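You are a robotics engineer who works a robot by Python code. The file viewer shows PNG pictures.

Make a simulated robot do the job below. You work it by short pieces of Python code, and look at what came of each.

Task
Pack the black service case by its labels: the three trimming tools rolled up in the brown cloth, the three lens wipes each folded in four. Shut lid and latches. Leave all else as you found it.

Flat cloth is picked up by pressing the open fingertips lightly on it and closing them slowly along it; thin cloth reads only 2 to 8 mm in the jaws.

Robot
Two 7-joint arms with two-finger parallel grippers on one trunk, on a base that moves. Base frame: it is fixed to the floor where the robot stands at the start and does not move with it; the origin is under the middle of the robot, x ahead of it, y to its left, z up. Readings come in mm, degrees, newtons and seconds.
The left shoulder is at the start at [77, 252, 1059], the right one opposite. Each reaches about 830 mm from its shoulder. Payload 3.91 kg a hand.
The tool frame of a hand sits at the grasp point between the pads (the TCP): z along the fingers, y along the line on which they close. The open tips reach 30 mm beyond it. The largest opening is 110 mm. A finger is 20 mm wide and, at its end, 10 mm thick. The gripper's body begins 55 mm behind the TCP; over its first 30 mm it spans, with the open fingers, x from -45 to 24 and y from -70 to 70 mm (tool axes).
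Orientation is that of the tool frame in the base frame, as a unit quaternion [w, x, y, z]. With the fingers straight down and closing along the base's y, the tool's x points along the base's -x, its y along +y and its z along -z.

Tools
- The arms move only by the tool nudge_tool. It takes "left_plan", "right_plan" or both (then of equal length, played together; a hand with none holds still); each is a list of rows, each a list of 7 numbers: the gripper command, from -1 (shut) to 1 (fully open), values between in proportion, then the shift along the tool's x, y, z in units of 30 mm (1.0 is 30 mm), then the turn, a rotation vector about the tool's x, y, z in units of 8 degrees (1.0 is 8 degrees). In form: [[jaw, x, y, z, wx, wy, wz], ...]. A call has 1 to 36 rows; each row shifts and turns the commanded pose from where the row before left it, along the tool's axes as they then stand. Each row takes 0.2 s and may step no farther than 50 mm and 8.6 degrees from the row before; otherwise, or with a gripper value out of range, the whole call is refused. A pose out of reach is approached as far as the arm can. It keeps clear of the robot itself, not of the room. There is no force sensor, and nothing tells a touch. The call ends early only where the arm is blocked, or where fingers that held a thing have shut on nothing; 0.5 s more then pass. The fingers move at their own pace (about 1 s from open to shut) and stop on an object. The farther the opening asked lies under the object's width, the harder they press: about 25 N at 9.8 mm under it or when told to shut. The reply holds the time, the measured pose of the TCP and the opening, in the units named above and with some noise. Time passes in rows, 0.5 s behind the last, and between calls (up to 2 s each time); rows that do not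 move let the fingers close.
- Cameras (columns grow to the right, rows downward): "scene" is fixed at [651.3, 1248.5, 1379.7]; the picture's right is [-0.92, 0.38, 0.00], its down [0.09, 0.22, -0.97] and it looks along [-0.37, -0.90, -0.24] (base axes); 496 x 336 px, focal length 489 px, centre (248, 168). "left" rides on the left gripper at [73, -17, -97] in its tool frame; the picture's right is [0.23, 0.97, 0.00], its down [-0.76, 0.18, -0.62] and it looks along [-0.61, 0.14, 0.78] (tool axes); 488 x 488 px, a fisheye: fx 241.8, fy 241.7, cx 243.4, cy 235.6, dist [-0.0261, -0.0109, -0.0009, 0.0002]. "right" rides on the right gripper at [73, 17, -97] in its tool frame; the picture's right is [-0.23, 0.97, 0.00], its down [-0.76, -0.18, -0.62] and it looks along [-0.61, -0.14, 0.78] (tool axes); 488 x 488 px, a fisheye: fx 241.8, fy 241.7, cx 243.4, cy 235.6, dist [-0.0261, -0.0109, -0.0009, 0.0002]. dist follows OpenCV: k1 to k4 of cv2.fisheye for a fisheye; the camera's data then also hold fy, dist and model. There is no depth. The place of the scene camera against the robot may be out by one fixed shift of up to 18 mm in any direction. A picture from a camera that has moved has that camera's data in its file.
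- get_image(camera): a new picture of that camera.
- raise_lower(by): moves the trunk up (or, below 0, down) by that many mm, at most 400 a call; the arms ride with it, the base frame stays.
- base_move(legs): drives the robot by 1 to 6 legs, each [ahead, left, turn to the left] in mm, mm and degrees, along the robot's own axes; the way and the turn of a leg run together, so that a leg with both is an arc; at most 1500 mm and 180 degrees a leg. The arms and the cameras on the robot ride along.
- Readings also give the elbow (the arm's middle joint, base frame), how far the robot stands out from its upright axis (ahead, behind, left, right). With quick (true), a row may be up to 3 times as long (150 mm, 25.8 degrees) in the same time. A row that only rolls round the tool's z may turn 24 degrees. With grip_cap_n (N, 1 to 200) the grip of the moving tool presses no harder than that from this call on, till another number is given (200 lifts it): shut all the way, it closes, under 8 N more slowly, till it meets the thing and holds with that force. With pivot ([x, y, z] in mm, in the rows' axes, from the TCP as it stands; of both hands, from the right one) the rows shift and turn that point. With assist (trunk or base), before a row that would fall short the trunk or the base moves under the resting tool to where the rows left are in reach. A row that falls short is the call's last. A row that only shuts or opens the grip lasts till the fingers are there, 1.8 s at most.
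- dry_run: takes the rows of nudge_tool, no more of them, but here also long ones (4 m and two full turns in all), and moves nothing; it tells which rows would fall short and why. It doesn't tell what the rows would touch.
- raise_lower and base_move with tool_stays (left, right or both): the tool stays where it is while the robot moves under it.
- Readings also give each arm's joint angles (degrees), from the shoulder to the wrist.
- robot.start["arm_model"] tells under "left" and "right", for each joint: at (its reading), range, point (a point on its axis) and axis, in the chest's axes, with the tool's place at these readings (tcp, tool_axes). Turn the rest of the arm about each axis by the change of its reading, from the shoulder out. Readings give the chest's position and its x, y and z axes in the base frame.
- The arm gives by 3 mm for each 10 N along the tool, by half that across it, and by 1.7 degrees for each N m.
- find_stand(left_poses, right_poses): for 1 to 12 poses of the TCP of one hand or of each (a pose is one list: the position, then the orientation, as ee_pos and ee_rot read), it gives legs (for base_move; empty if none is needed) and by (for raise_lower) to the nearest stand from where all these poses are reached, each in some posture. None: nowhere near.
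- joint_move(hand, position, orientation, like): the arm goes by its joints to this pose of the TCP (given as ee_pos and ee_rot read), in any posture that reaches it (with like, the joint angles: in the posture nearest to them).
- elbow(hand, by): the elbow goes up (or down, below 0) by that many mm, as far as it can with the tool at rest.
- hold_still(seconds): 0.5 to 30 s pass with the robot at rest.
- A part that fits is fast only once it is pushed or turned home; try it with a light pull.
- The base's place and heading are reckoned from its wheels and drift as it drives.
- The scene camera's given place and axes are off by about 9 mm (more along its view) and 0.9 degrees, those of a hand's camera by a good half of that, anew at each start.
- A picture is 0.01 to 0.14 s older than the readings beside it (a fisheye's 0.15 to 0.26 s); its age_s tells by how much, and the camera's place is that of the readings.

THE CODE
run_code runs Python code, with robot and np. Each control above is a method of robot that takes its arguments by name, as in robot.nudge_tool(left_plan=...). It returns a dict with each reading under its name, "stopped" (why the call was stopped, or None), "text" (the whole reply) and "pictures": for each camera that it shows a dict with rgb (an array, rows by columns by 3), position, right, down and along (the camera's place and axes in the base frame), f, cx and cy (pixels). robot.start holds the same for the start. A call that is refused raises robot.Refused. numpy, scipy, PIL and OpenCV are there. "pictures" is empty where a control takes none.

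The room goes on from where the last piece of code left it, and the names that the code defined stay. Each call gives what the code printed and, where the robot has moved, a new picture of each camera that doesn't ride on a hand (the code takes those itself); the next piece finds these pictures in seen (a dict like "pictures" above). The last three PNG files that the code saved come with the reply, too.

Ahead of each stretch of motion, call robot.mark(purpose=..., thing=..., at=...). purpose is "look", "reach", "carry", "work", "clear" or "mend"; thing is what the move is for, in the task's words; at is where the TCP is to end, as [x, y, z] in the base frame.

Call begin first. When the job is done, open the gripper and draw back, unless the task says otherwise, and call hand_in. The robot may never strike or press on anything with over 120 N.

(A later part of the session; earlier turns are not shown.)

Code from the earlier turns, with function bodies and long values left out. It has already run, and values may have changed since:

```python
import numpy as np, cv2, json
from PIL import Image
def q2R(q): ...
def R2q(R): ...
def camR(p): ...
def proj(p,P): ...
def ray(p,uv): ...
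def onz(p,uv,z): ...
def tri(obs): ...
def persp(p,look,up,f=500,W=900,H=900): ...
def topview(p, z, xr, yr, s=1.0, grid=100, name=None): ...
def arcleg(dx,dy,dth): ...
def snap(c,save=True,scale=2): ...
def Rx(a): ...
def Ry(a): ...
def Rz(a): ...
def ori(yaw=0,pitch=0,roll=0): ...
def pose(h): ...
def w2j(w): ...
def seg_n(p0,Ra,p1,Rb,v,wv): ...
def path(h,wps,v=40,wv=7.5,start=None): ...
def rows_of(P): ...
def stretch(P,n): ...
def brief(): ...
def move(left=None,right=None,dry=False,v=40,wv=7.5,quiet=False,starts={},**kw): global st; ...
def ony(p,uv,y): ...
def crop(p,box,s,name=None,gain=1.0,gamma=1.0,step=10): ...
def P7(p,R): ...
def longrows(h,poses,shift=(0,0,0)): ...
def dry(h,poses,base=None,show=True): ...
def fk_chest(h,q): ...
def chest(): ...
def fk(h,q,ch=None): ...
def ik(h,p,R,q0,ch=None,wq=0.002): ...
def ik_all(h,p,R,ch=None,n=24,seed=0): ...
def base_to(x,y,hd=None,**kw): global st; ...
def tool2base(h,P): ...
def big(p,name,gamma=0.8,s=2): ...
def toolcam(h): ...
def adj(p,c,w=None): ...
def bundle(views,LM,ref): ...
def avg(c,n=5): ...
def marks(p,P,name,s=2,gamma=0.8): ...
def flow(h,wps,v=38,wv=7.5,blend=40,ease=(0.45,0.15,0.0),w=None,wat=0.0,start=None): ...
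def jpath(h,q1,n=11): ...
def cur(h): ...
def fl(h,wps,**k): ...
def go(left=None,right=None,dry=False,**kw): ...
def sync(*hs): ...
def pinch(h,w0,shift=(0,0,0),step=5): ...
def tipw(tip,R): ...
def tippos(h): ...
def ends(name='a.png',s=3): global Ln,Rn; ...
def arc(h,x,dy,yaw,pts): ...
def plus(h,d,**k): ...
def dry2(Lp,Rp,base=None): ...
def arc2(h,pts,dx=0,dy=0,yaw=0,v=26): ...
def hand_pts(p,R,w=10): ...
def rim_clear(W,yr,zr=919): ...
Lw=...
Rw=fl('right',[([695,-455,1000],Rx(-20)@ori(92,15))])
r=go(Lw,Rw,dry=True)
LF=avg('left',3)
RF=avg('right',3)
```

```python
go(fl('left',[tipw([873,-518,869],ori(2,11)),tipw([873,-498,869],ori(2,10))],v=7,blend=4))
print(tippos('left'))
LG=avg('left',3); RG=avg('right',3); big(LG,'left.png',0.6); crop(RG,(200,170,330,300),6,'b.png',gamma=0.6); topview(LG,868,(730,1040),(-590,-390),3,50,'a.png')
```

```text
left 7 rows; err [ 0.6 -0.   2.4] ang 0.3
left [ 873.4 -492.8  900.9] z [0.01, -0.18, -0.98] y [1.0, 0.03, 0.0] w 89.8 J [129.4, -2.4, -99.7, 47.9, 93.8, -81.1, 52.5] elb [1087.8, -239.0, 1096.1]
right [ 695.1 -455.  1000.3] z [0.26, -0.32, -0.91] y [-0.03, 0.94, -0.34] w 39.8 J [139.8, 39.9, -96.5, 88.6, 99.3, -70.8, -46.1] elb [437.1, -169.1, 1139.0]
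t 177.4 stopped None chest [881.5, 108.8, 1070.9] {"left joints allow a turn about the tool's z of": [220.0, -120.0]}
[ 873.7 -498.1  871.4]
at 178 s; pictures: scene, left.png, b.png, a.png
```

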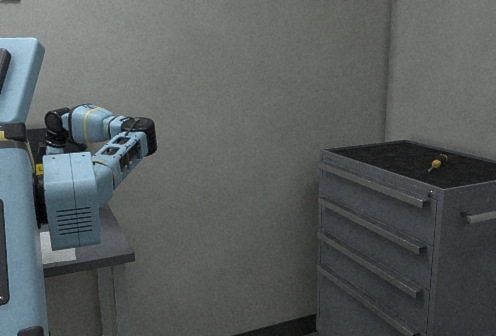

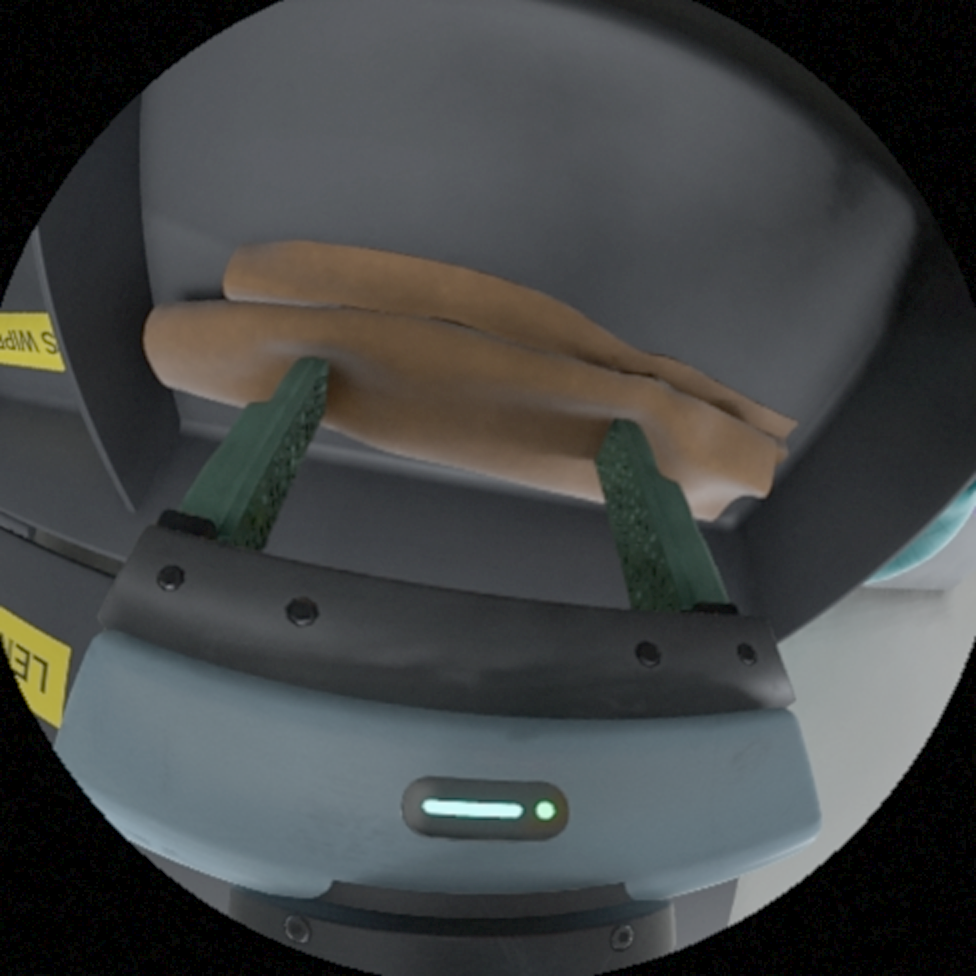

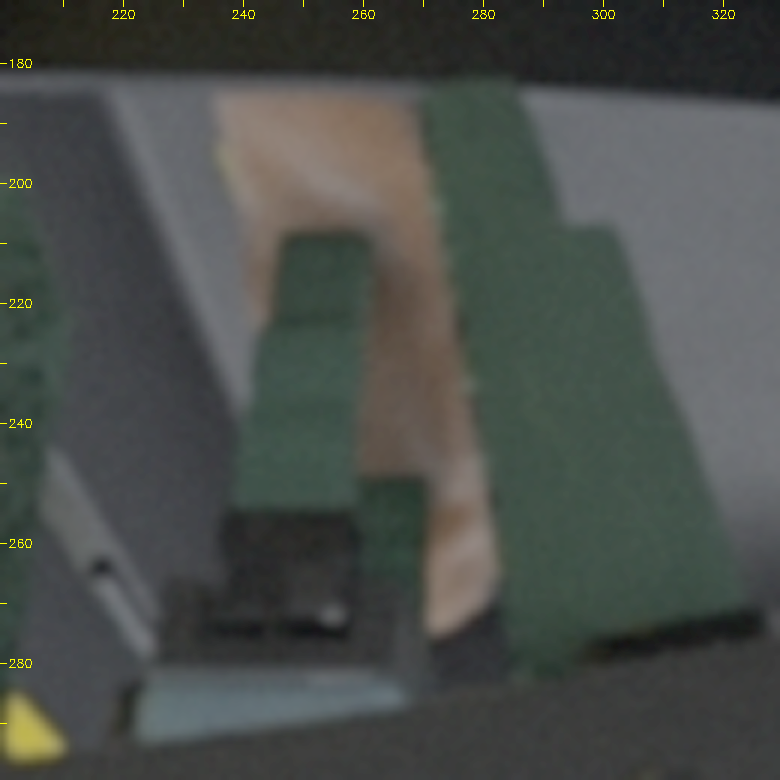

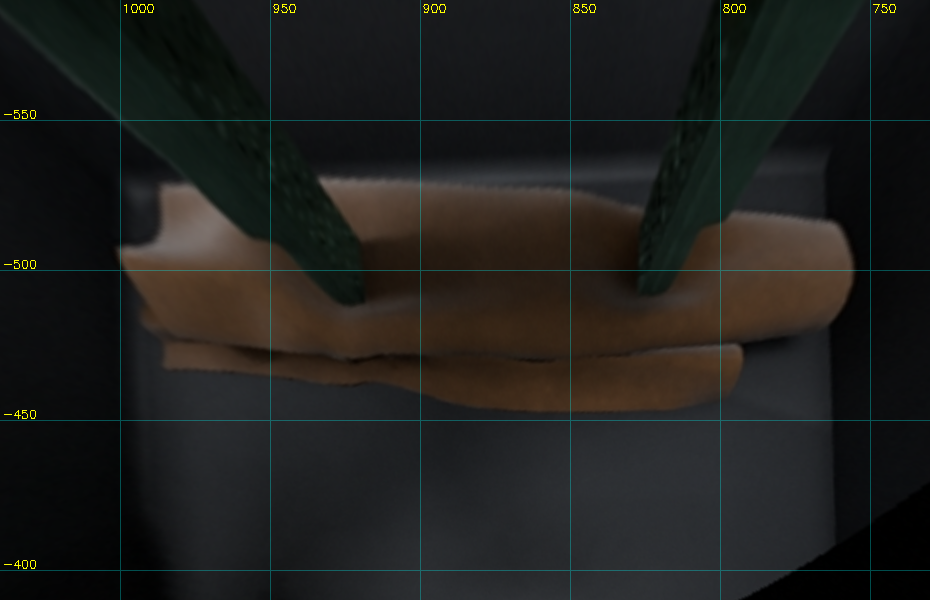

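```python
go(fl('left',[tipw([873,-474,870],ori(2,8))],v=7))
print(tippos('left'))
LH=avg('left',3); big(LH,'left.png',0.6); topview(LH,868,(730,1040),(-590,-390),3,50,'a.png')
```

```text
left 6 rows; err [-0.4 -0.1  0.9] ang 0.4
left [ 872.5 -469.9  900.6] z [0.01, -0.15, -0.99] y [1.0, 0.03, 0.0] w 89.8 J [130.7, 0.3, -100.7, 55.6, 95.8, -81.5, 57.1] elb [1104.2, -240.0, 1102.9]
right [ 695.1 -455.2 1000.2] z [0.26, -0.32, -0.91] y [-0.03, 0.94, -0.34] w 39.8 J [139.8, 39.9, -96.5, 88.6, 99.3, -70.8, -46.1] elb [437.1, -169.1, 1139.0]
t 179.6 stopped None chest [881.5, 108.6, 1070.9] {"left joints allow a turn about the tool's z of": [220.0, -110.0]}
[ 872.7 -474.3  870.9]
at 180 s; pictures: scene, left.png, a.png
```

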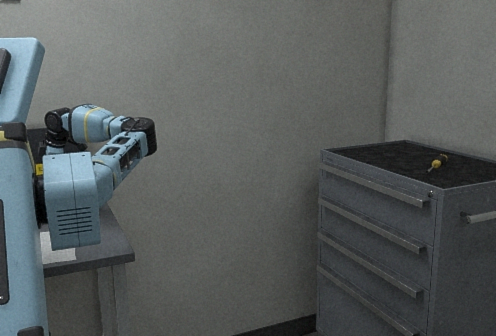

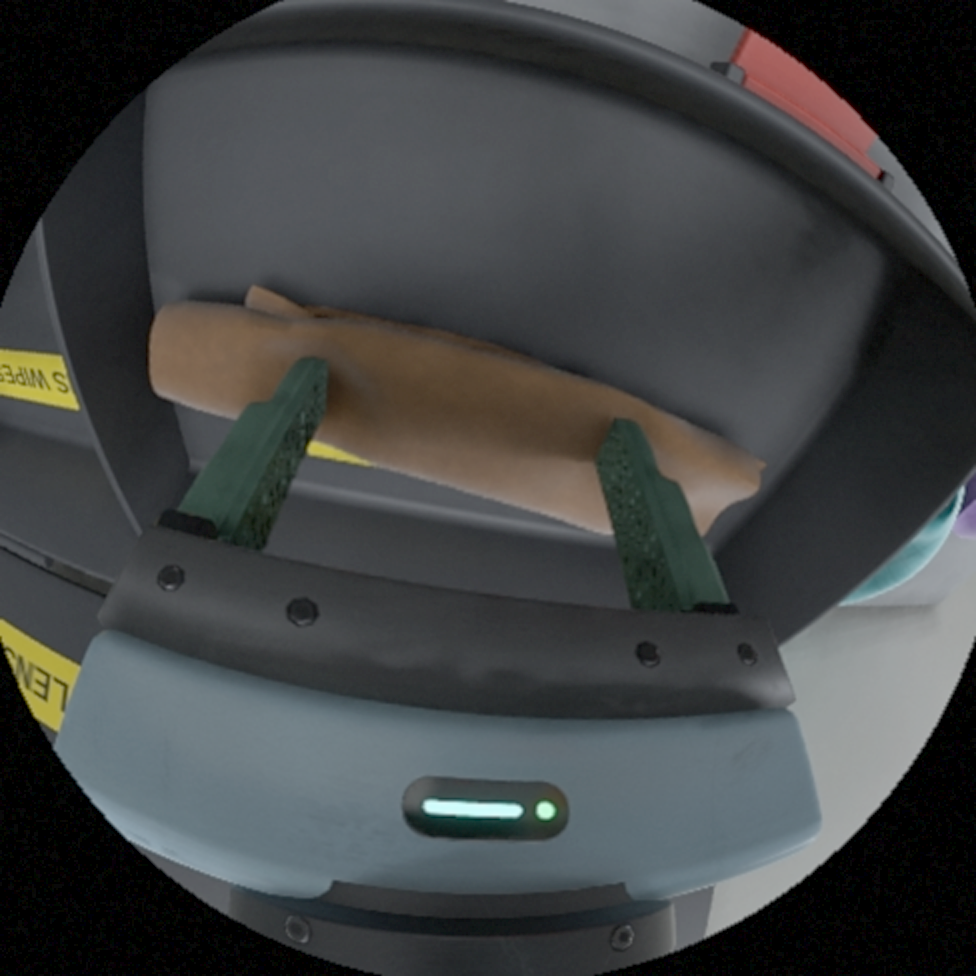

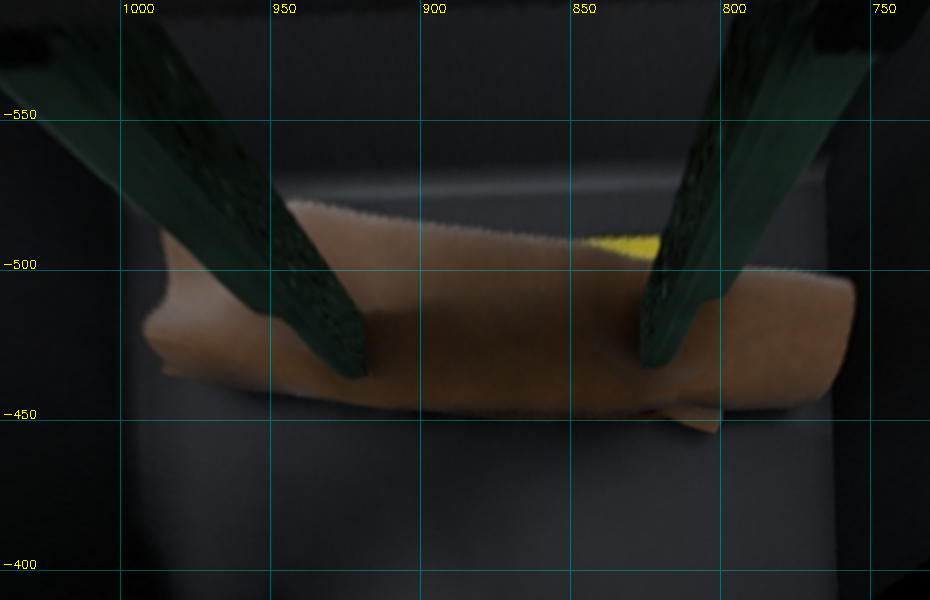

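```python
robot.mark(purpose='clear',thing='tool roll',at=[873,-420,990])
go(fl('left',[tipw([873,-474,915],ori(2,8)),tipw([873,-430,965],ori(-20,12))],v=22,blend=15))
LI=avg('left',6); RI=avg('right',6); big(LI,'left.png',0.6); topview(LI,868,(730,1040),(-590,-390),3,50,'a.png'); crop(RI,(200,170,330,300),6,'b.png',gamma=0.6)
```

```text
left 8 rows; err [ 0.2 -0.4  0.5] ang 0.2
left [ 875.3 -424.5  994.8] z [-0.07, -0.2, -0.98] y [0.94, -0.34, -0.0] w 89.9 J [139.7, 8.9, -94.7, 73.3, 98.4, -84.3, 44.7] elb [1153.1, -229.2, 1155.8]
right [ 695.  -455.3 1000.2] z [0.26, -0.32, -0.91] y [-0.03, 0.94, -0.34] w 39.8 J [140.0, 39.9, -96.5, 88.5, 99.3, -70.9, -46.1] elb [437.1, -169.1, 1139.0]
t 181.4 stopped None chest [881.4, 108.4, 1070.0] {"left joints allow a turn about the tool's z of": [210.0, -130.0]}
at 181 s; pictures: scene, left.png, a.png, b.png
```

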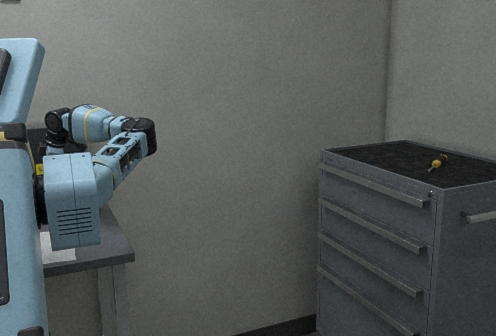

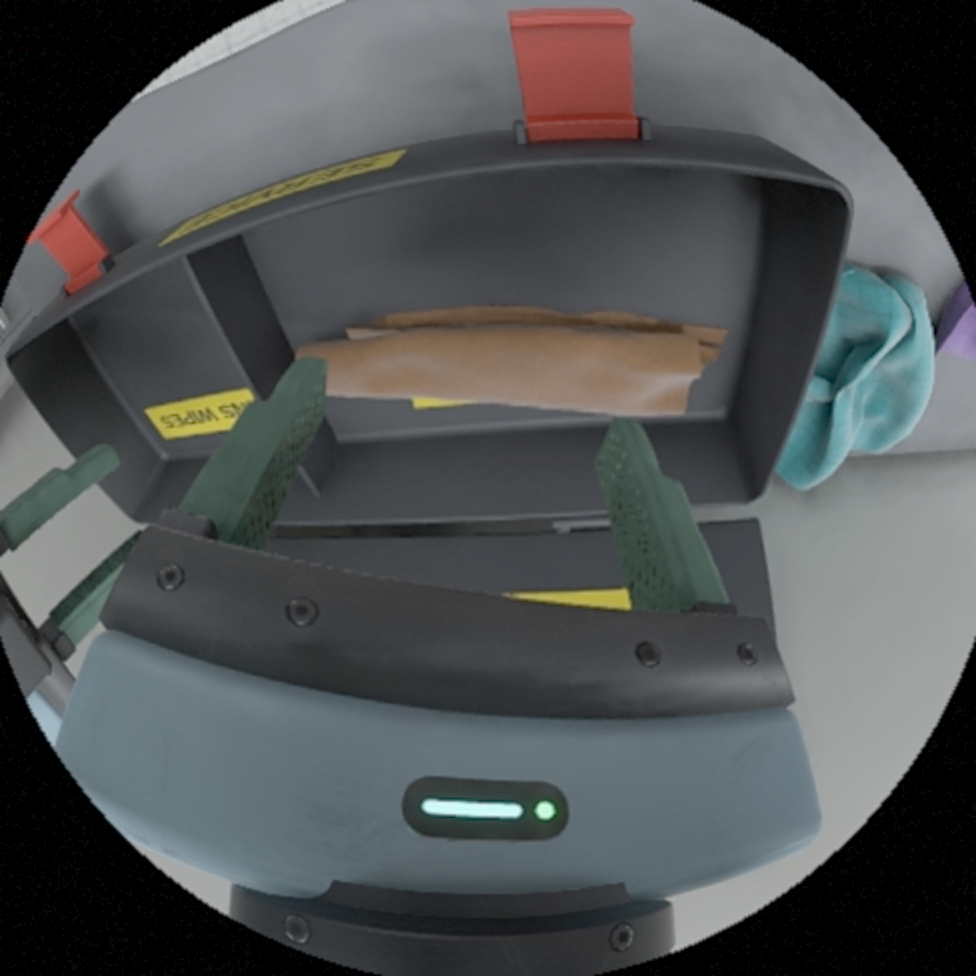

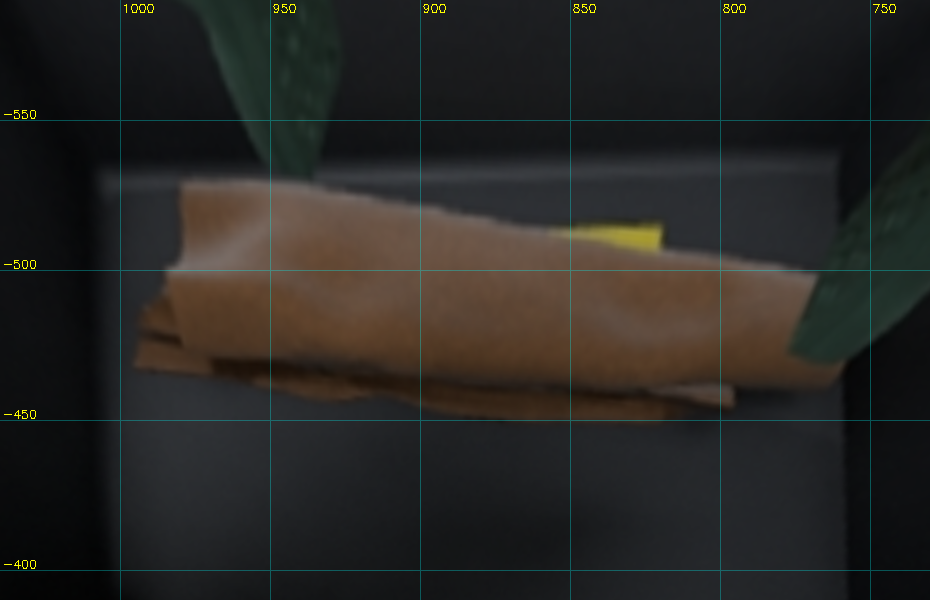

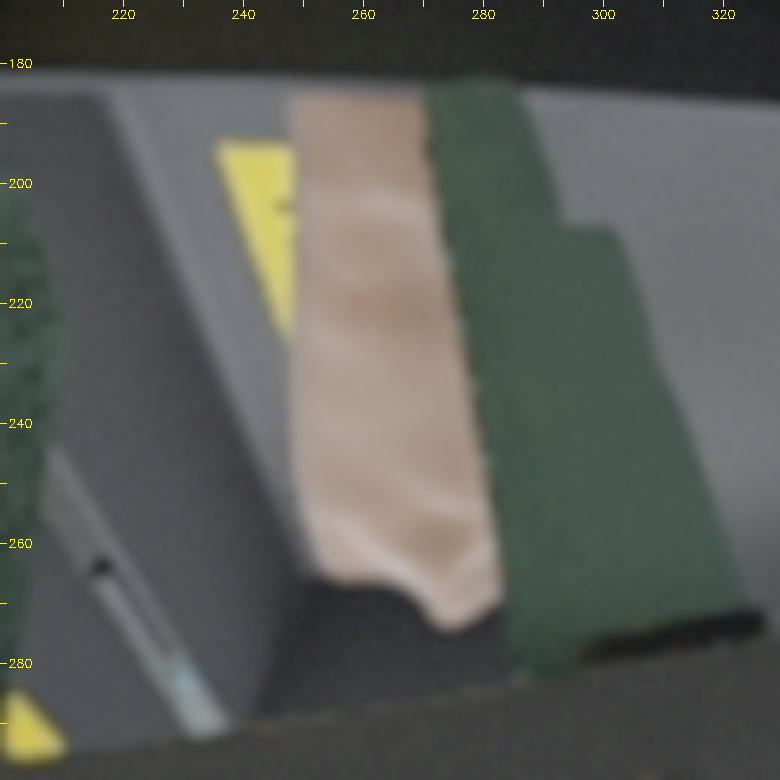

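```python
for base in [(790,250),(790,275)]:
    dry2([([862,-160,930],ori(-88.5)),([862,-160,877],ori(-88.5)),([862,-55,1025],ori(-88.5)),tipw([862,-120,925],Rx(20)@ori(-88.5)),tipw([862,-195,860],Rx(40)@ori(-88.5))],
         [([662,-165,930],ori(91.5)),([662,-165,877],ori(91.5)),([662,-60,1025],ori(91.5)),tipw([662,-125,925],Rx(20)@ori(91.5)),tipw([662,-200,860],Rx(40)@ori(91.5))],base)
    dry2([([900,-200,1050],ori(-88.5))]*5,[([762,-135,878],ori(0)),([700,-300,1080],Rx(-10)@ori(60)),tipw([660,-525,1000],Rx(-25)@ori(92)),tipw([660,-470,925],Rx(-22)@ori(92)),tipw([660,-415,868],Rx(-18)@ori(92))],base)
```

```text
(790, 250) left hand would fall short: row 3 (row 3: the arm would meet the robot's body; short by 4.0 mm and 0.0 degrees; another posture of the arm reaches the last pose; with assist the robot looks for a place from which the rows are in reach)
(790, 250) every row is in reach
(790, 275) every row is in reach
(790, 275) right hand would fall short: row 3 (row 3: the arm is stretched; short by 32.0 mm and 5.0 degrees; another posture of the arm reaches the last pose; with assist the robot looks for a place from which the rows are in reach)
at 181 s; pictures: scene
```

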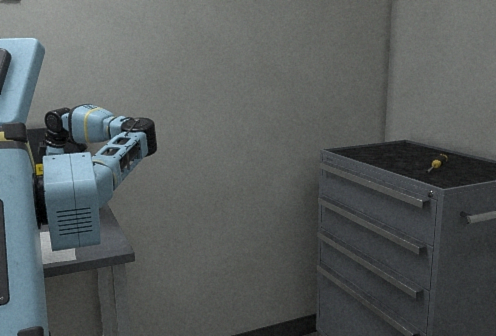

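```python
robot.mark(purpose='reach',thing='white lens wipe',at=[862,-160,877])
base_to(790,250); sync()
Lw=fl('left',[([862,-159,965],ori(-88.5))],w=32,wv=8.4)
Rw=fl('right',[([664,-165,965],ori(91.5))],w=32)
r=go(Lw,Rw,dry=True)
if 'every row' in r['text']:
    go(Lw,Rw); LJ=avg('left',4); RJ=avg('right',4); big(LJ,'left.png',0.9); big(RJ,'right.png',0.9)
    Image.fromarray(np.hstack([topview(LJ,848.5,(600,930),(-330,0),2.2,50),topview(RJ,848.5,(600,930),(-330,0),2.2,50)])).save('a.png')
```

```text
t: 183.2
left_ee_pos: [782.9, -339.4, 994.7]
left_ee_rot: [0.06, 0.815, 0.57, -0.087]
left_width: 89.9
left_joint angles: [139.7, 8.9, -94.7, 73.3, 98.5, -84.3, 44.7]
left_elbow: [1061.0, -145.1, 1156.0]
right_ee_pos: [603.2, -371.0, 1000.4]
right_ee_rot: [0.127, -0.04, 0.976, -0.171]
right_width: 39.8
right_joint angles: [140.0, 39.9, -96.5, 88.5, 99.3, -70.9, -46.1]
right_elbow: [345.9, -84.0, 1139.1]
trunk travel left (down, up): [-322.0, 193.0]
robot x, y, heading: [788.6, 254.3, -90.4]
stands out: [660.0, 310.0, 340.0, 520.0]
chest position: [789.6, 193.0, 1069.8]
chest axes: [[-0.0047, -0.8441, -0.5362], [1.0, -0.0057, 0.0003], [-0.0033, -0.5362, 0.8441]]
11 rows; every row is in reach
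left 11 rows; err [0.1 0.2 0.4] ang 0.3
right 11 rows; err [0.1 0.4 0. ] ang 0.0
left [ 862.1 -158.8  965.4] z [-0.0, 0.0, -1.0] y [0.02, -1.0, -0.0] w 31.8 J [138.2, 27.9, -89.4, 116.0, 106.0, -90.9, 0.0] elb [1168.7, -123.0, 1141.1]
right [ 664.1 -164.6  965. ] z [0.0, 0.0, -1.0] y [-0.03, 1.0, 0.0] w 31.8 J [146.7, 35.7, -99.5, 119.0, 109.5, -85.0, -11.0] elb [365.9, -85.9, 1171.1]
t 185.6 stopped None chest [789.5, 192.8, 1068.8] {"left joints allow a turn about the tool's z of": [170.0, -180.0], "right joints allow a turn about the tool's z of": [190.0, -160.0]}
at 186 s; pictures: scene, left.png, right.png, a.png
```

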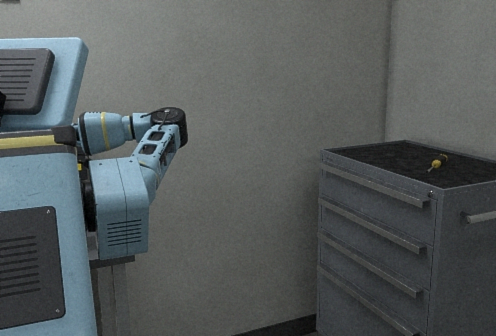

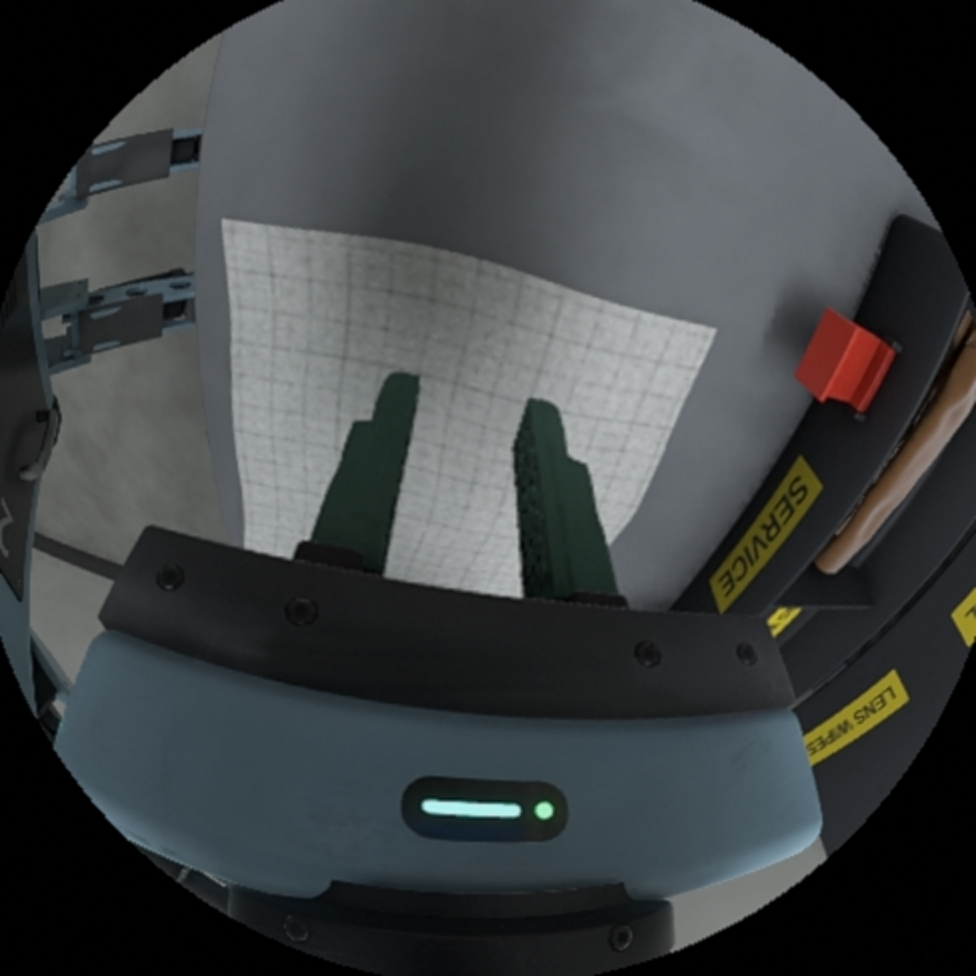

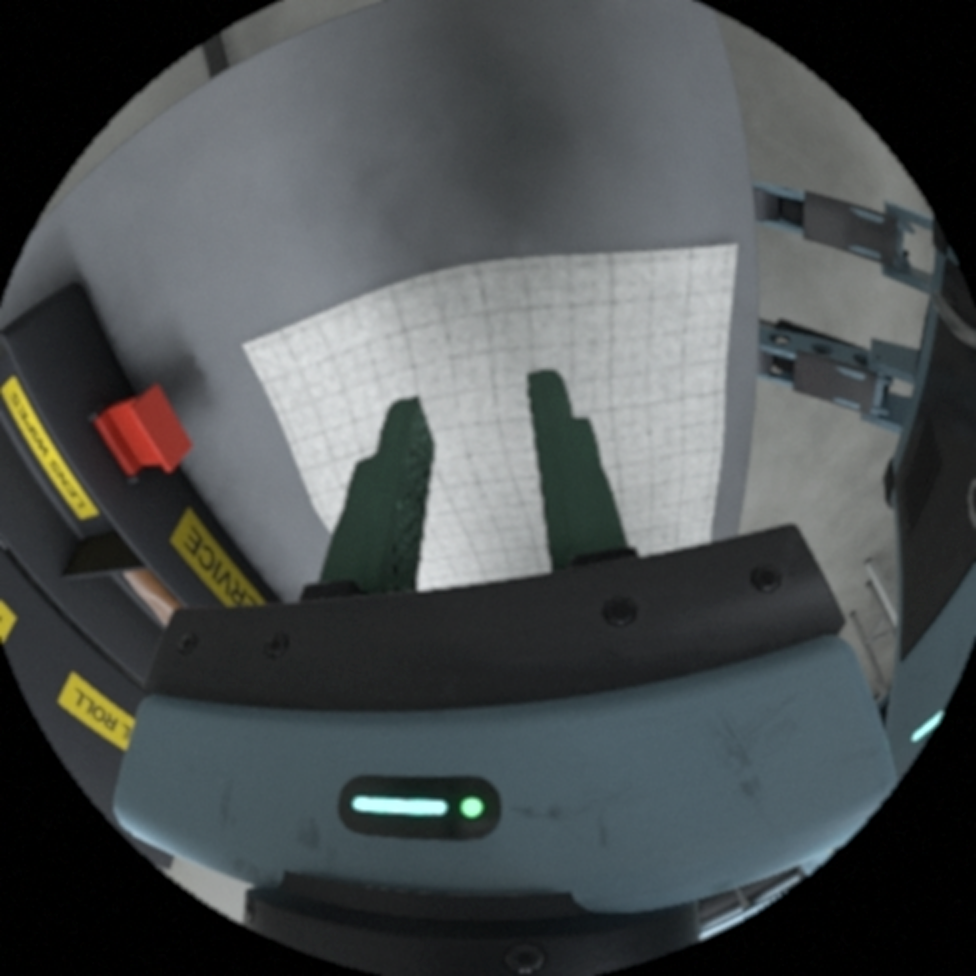

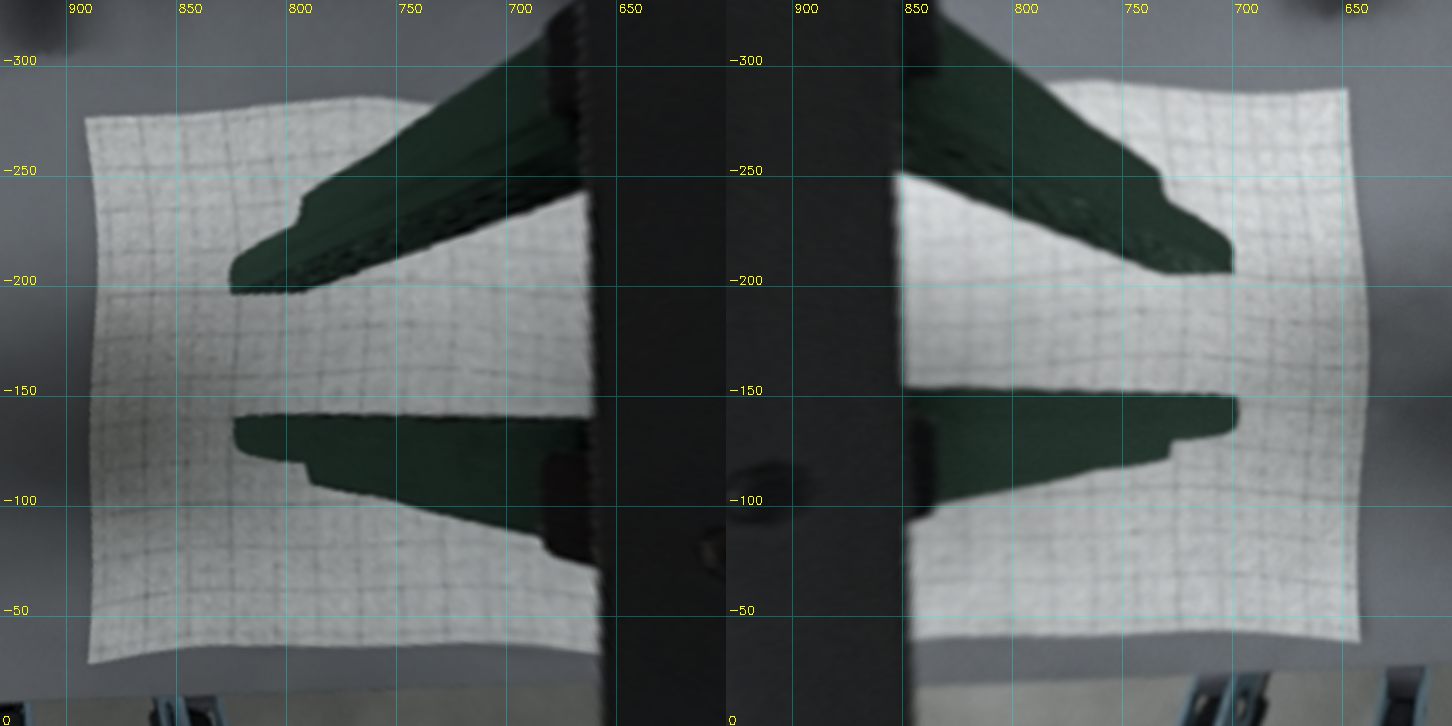

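```python
go(fl('left',[([865,-155,900],None),([865,-155,876],None)],v=24,blend=5),fl('right',[([663,-164.5,900],None),([663,-164.5,876.5],None)],v=24,blend=5))
robot.mark(purpose='work',thing='white lens wipe, first fold',at=[865,-215,885])
go(pinch('left',32,step=5.4),pinch('right',32,step=5.4))
LK=avg('left',2); RK=avg('right',2); big(LK,'left.png',0.9); big(RK,'right.png',0.9)
```

```text
left 7 rows; err [-0.1 -0.1  3.3] ang 0.3
right 7 rows; err [0.2 0.6 3.3] ang 0.3
left [ 864.9 -155.1  879.3] z [0.0, -0.0, -1.0] y [0.03, -1.0, 0.0] w 31.8 J [130.0, 28.2, -96.1, 119.5, 94.5, -84.8, 2.6] elb [1171.2, -130.9, 1096.0]
right [ 663.2 -163.9  879.8] z [0.0, -0.0, -1.0] y [-0.03, 1.0, -0.0] w 31.8 J [139.0, 35.4, -106.4, 122.0, 97.9, -77.1, -8.1] elb [366.9, -99.9, 1131.9]
t 187.1 stopped None chest [789.6, 193.8, 1069.2] {"left joints allow a turn about the tool's z of": [170.0, -170.0], "right joints allow a turn about the tool's z of": [180.0, -160.0]}
left 8 rows; err [-0.4  0.   3.4] ang 0.2
right 8 rows; err [0.4 0.7 3.3] ang 0.3
left [ 864.6 -155.   879.4] z [0.0, 0.0, -1.0] y [0.03, -1.0, 0.0] w 2.4 J [129.9, 28.3, -95.9, 119.5, 94.6, -84.8, 2.7] elb [1171.0, -130.9, 1094.9]
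right [ 663.4 -163.8  879.8] z [0.0, -0.0, -1.0] y [-0.03, 1.0, -0.0] w 2.2 J [139.0, 35.1, -106.3, 121.9, 97.9, -77.4, -8.0] elb [368.2, -101.0, 1131.8]
t 190.7 stopped None chest [789.3, 193.7, 1069.1] {"left joints allow a turn about the tool's z of": [170.0, -170.0], "right joints allow a turn about the tool's z of": [180.0, -160.0]}
at 191 s; pictures: scene, left.png, right.png
```

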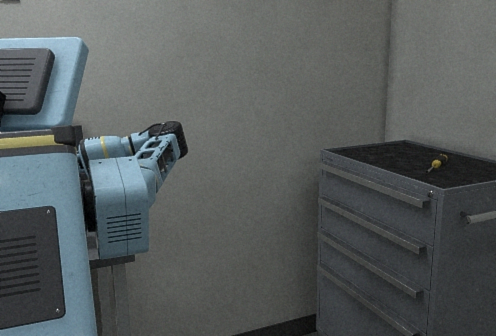

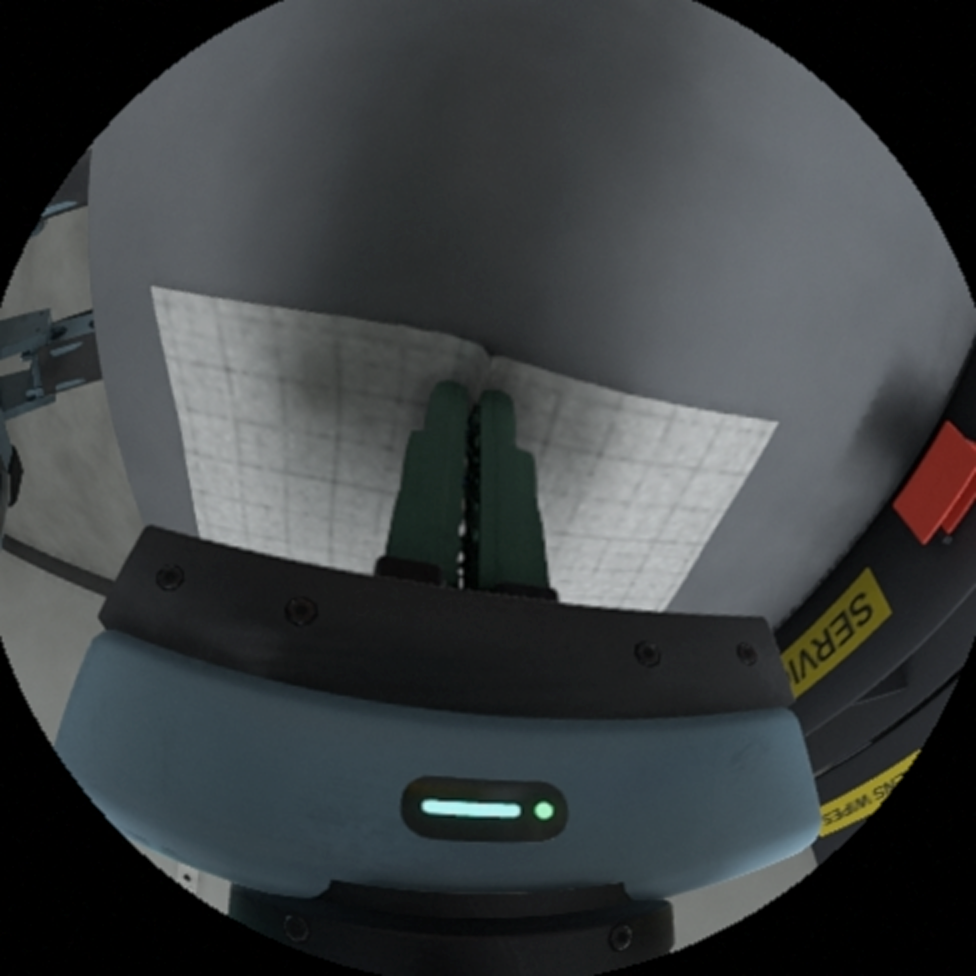

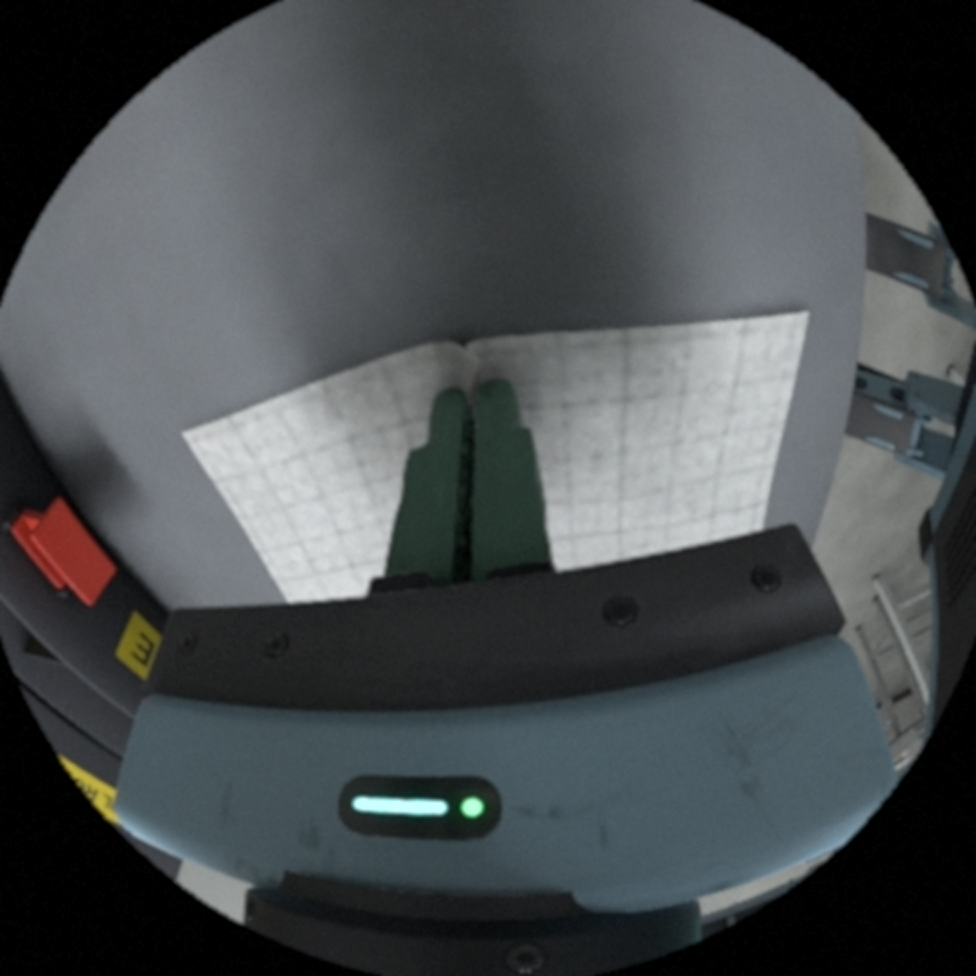

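```python
pts=[(865,-145,935,0),(865,-74,982,0)]
Lw=arc2('left',pts,0,0,-88.5,v=24); Rw=arc2('right',pts,-202,-9.5,91.5,v=24)
r=go(Lw,Rw,dry=True)
if 'every row' in r['text']:
    go(Lw,Rw); LL=avg('left',2); RL=avg('right',2); big(LL,'left.png',0.9); big(RL,'right.png',0.9)
```

```text
10 rows; every row is in reach
left 10 rows; err [-0.3  0.   0.3] ang 0.5
right 10 rows; err [0.1 0.9 0.1] ang 0.2
left [ 864.7  -74.  1012.3] z [0.01, 0.0, -1.0] y [0.03, -1.0, -0.0] w 2.4 J [144.7, 27.9, -82.5, 127.5, 116.6, -92.2, 13.4] elb [1169.2, -109.9, 1179.0]
right [ 663.1  -82.6 1012.1] z [-0.0, -0.0, -1.0] y [-0.03, 1.0, -0.0] w 2.2 J [151.1, 37.9, -89.8, 130.7, 118.7, -88.9, 0.6] elb [354.8, -67.9, 1194.1]
t 193.0 stopped None chest [789.3, 193.2, 1069.8] {"left joints allow a turn about the tool's z of": [190.0, -170.0], "right joints allow a turn about the tool's z of": [180.0, -180.0]}
at 193 s; pictures: scene, left.png, right.png
```

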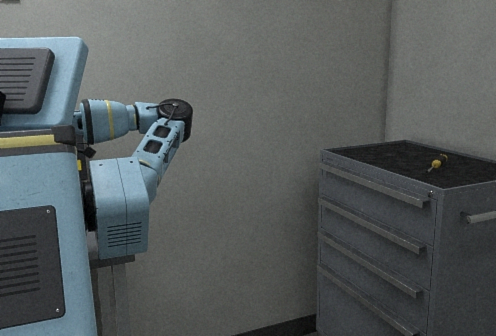

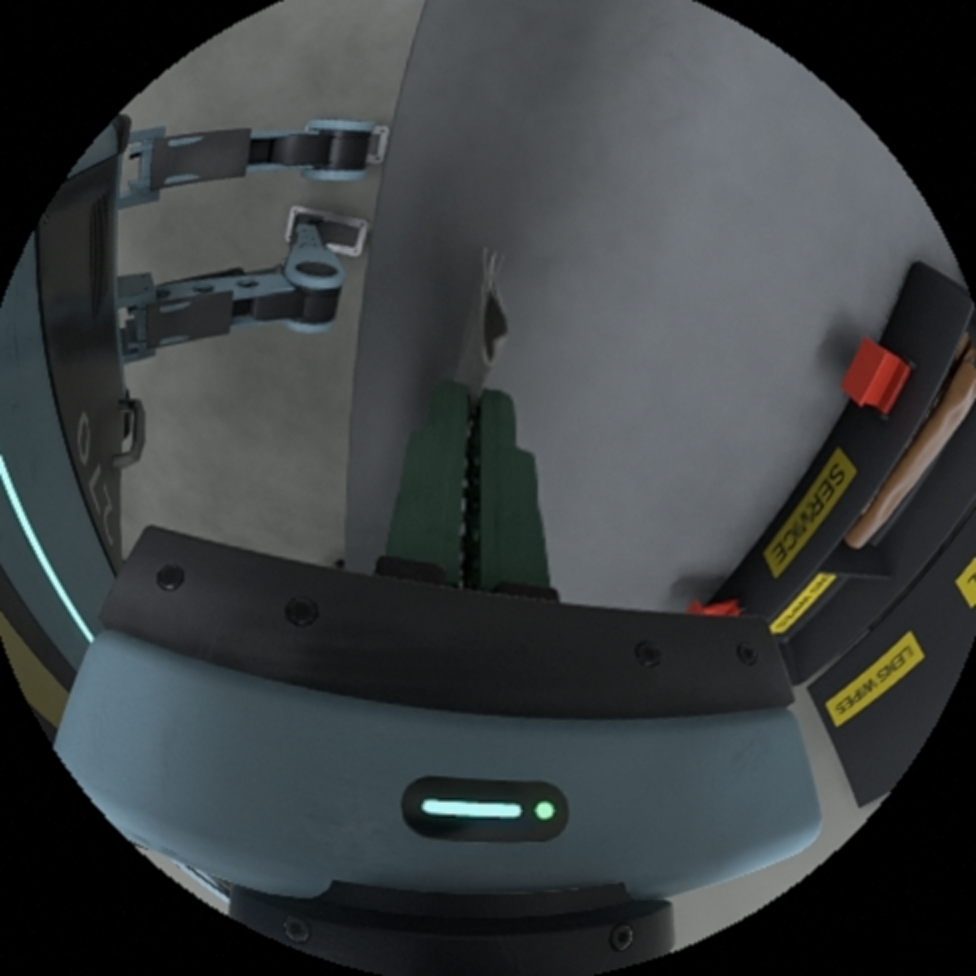

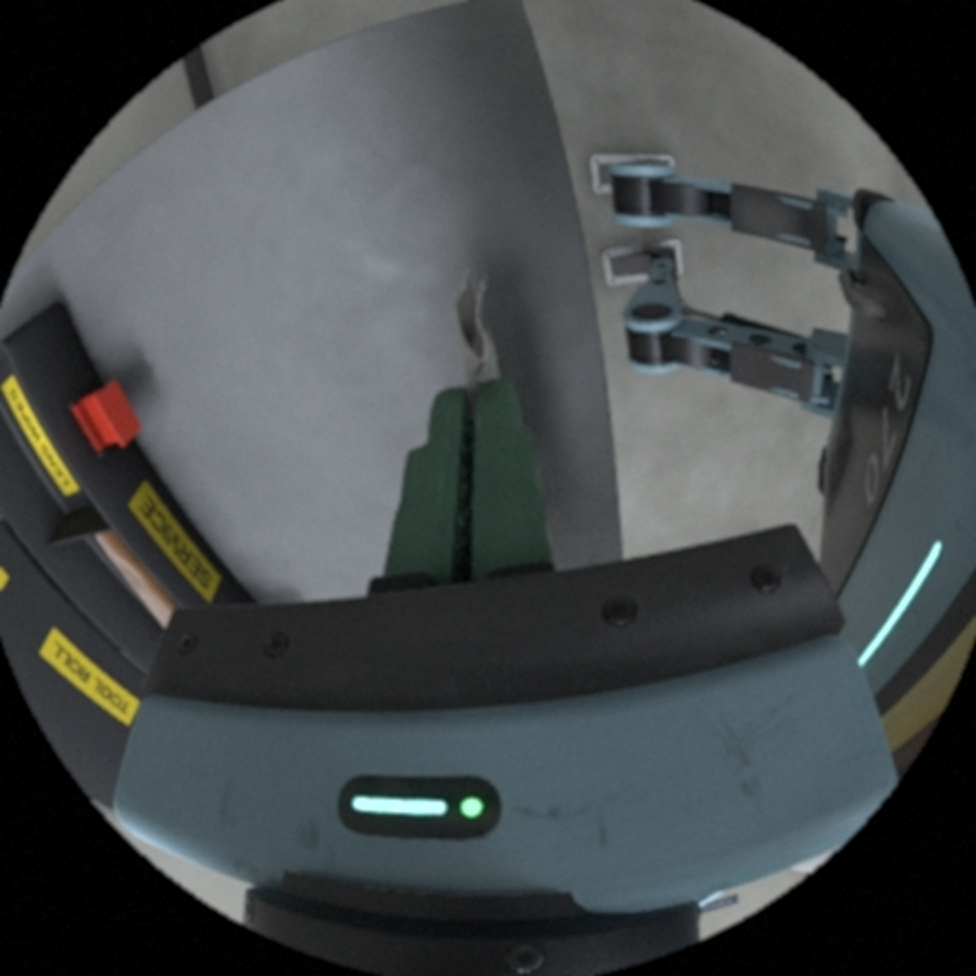

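```python
pts=[(865,-72,965,0),(865,-128,922,16),(865,-194,860,36)]
Lw=arc2('left',pts,0,0,-88.5,v=18); Rw=arc2('right',pts,-202,-9.5,91.5,v=18)
r=go(Lw,Rw,dry=True)
if 'every row' in r['text']:
    go(Lw,Rw); LM_=avg('left',2); RM=avg('right',2); big(LM_,'left.png',0.9); big(RM,'right.png',0.9)
```

```text
14 rows; every row is in reach
left 14 rows; err [-0.1  0.2  0. ] ang 0.3
right 14 rows; err [ 0.2  0.5 -0.5] ang 0.2
left [ 864.9 -211.4  884.3] z [-0.0, 0.59, -0.81] y [0.03, -0.81, -0.59] w 2.2 J [121.9, 19.1, -93.0, 80.3, 122.0, -103.4, -23.8] elb [1119.9, -150.0, 1054.9]
right [ 663.2 -220.6  883.8] z [0.0, 0.59, -0.81] y [-0.03, 0.81, 0.59] w 2.2 J [126.5, 23.9, -100.4, 80.9, 125.2, -102.4, -34.5] elb [427.1, -137.0, 1076.9]
t 196.5 stopped None chest [789.4, 193.2, 1070.6] {"left joints allow a turn about the tool's z of": [150.0, -220.0], "right joints allow a turn about the tool's z of": [230.0, -140.0]}
at 198 s; pictures: scene, left.png, right.png
```

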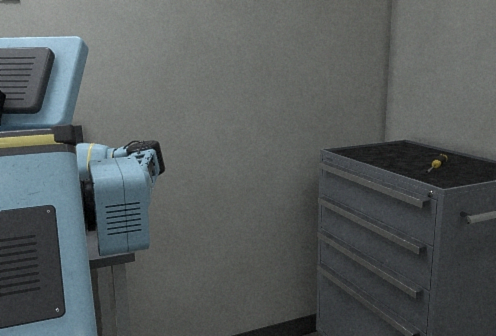

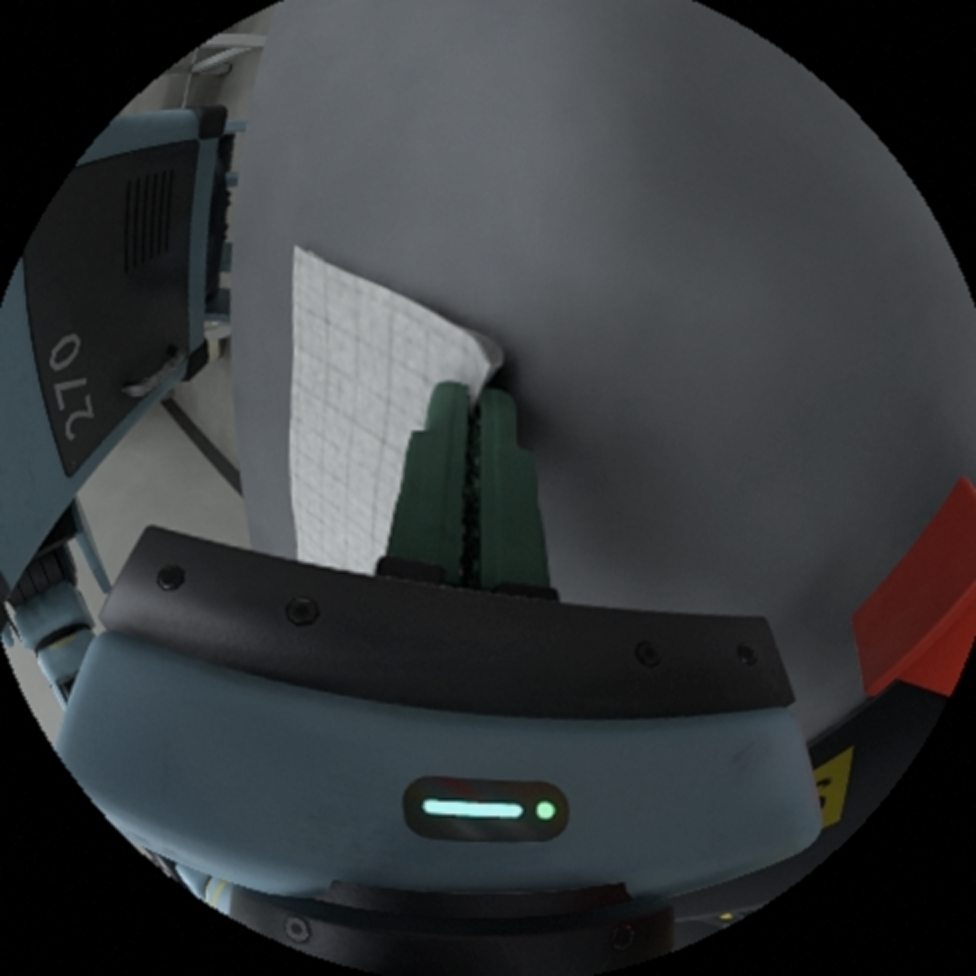

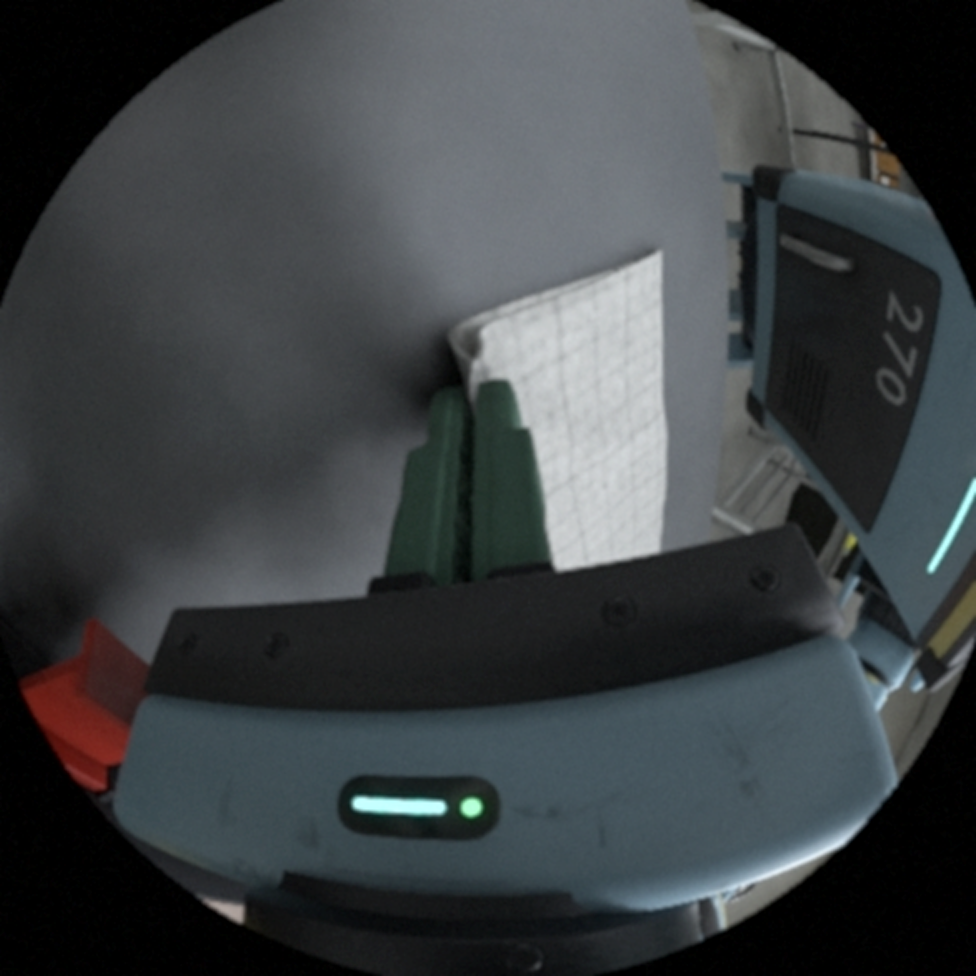

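```python
robot.mark(purpose='clear',thing='white lens wipe',at=[940,-170,960])
go([plus('left',(0,-3,3),w=14,n=2)],[plus('right',(0,-3,3),w=14,n=2)],quiet=True)
pl,Rl=cur('left'); pr,Rr=cur('right')
robot.mark(purpose='reach',thing='white lens wipe, middle of the strip',at=[765,-143,877])
Lw=fl('left',[(pl+[0,-16,30],None),([950,-165,965],ori(-88.5,20))],v=25,wv=8.4,blend=15,w=70,wat=0.4)
Rw=fl('right',[(pr+[0,-16,30],None),([765,-170,975],ori(2))],v=25,wv=8.4,blend=15,w=36,wat=0.4)
r=go(Lw,Rw,dry=True)
if 'every row' in r['text']:
    go(Lw,Rw); LN=avg('left',4); RN=avg('right',4); big(LN,'left.png',0.9); big(RN,'right.png',0.9)
    Image.fromarray(np.hstack([topview(LN,850,(600,930),(-270,-30),2.2,50),topview(RN,850,(600,930),(-270,-30),2.2,50)])).save('a.png')
```

```text
left 2 rows; err [0.1 0.2 0. ] ang 0.3
right 2 rows; err [-0.2  0.7  0.1] ang 0.2
15 rows; every row is in reach
left 15 rows; err [0.2 0.3 0.3] ang 0.2
right 15 rows; err [-0.8  0.7  0. ] ang 0.2
left [ 950.2 -164.7  965.3] z [-0.34, -0.01, -0.94] y [0.02, -1.0, 0.0] w 69.8 J [129.1, 54.5, -81.3, 125.1, 107.0, -80.1, -16.5] elb [1294.0, -42.0, 1089.2]
right [ 764.2 -169.3  975. ] z [0.0, 0.0, -1.0] y [1.0, 0.04, 0.0] w 36.2 J [152.6, 17.1, -104.3, 107.4, 116.6, -77.7, 81.4] elb [466.1, -108.1, 1216.0]
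t 201.7 stopped None chest [789.4, 193.0, 1069.6] {"left joints allow a turn about the tool's z of": [160.0, -190.0], "right joints allow a turn about the tool's z of": [100.0, -260.0]}
at 202 s; pictures: scene, left.png, right.png, a.png
```

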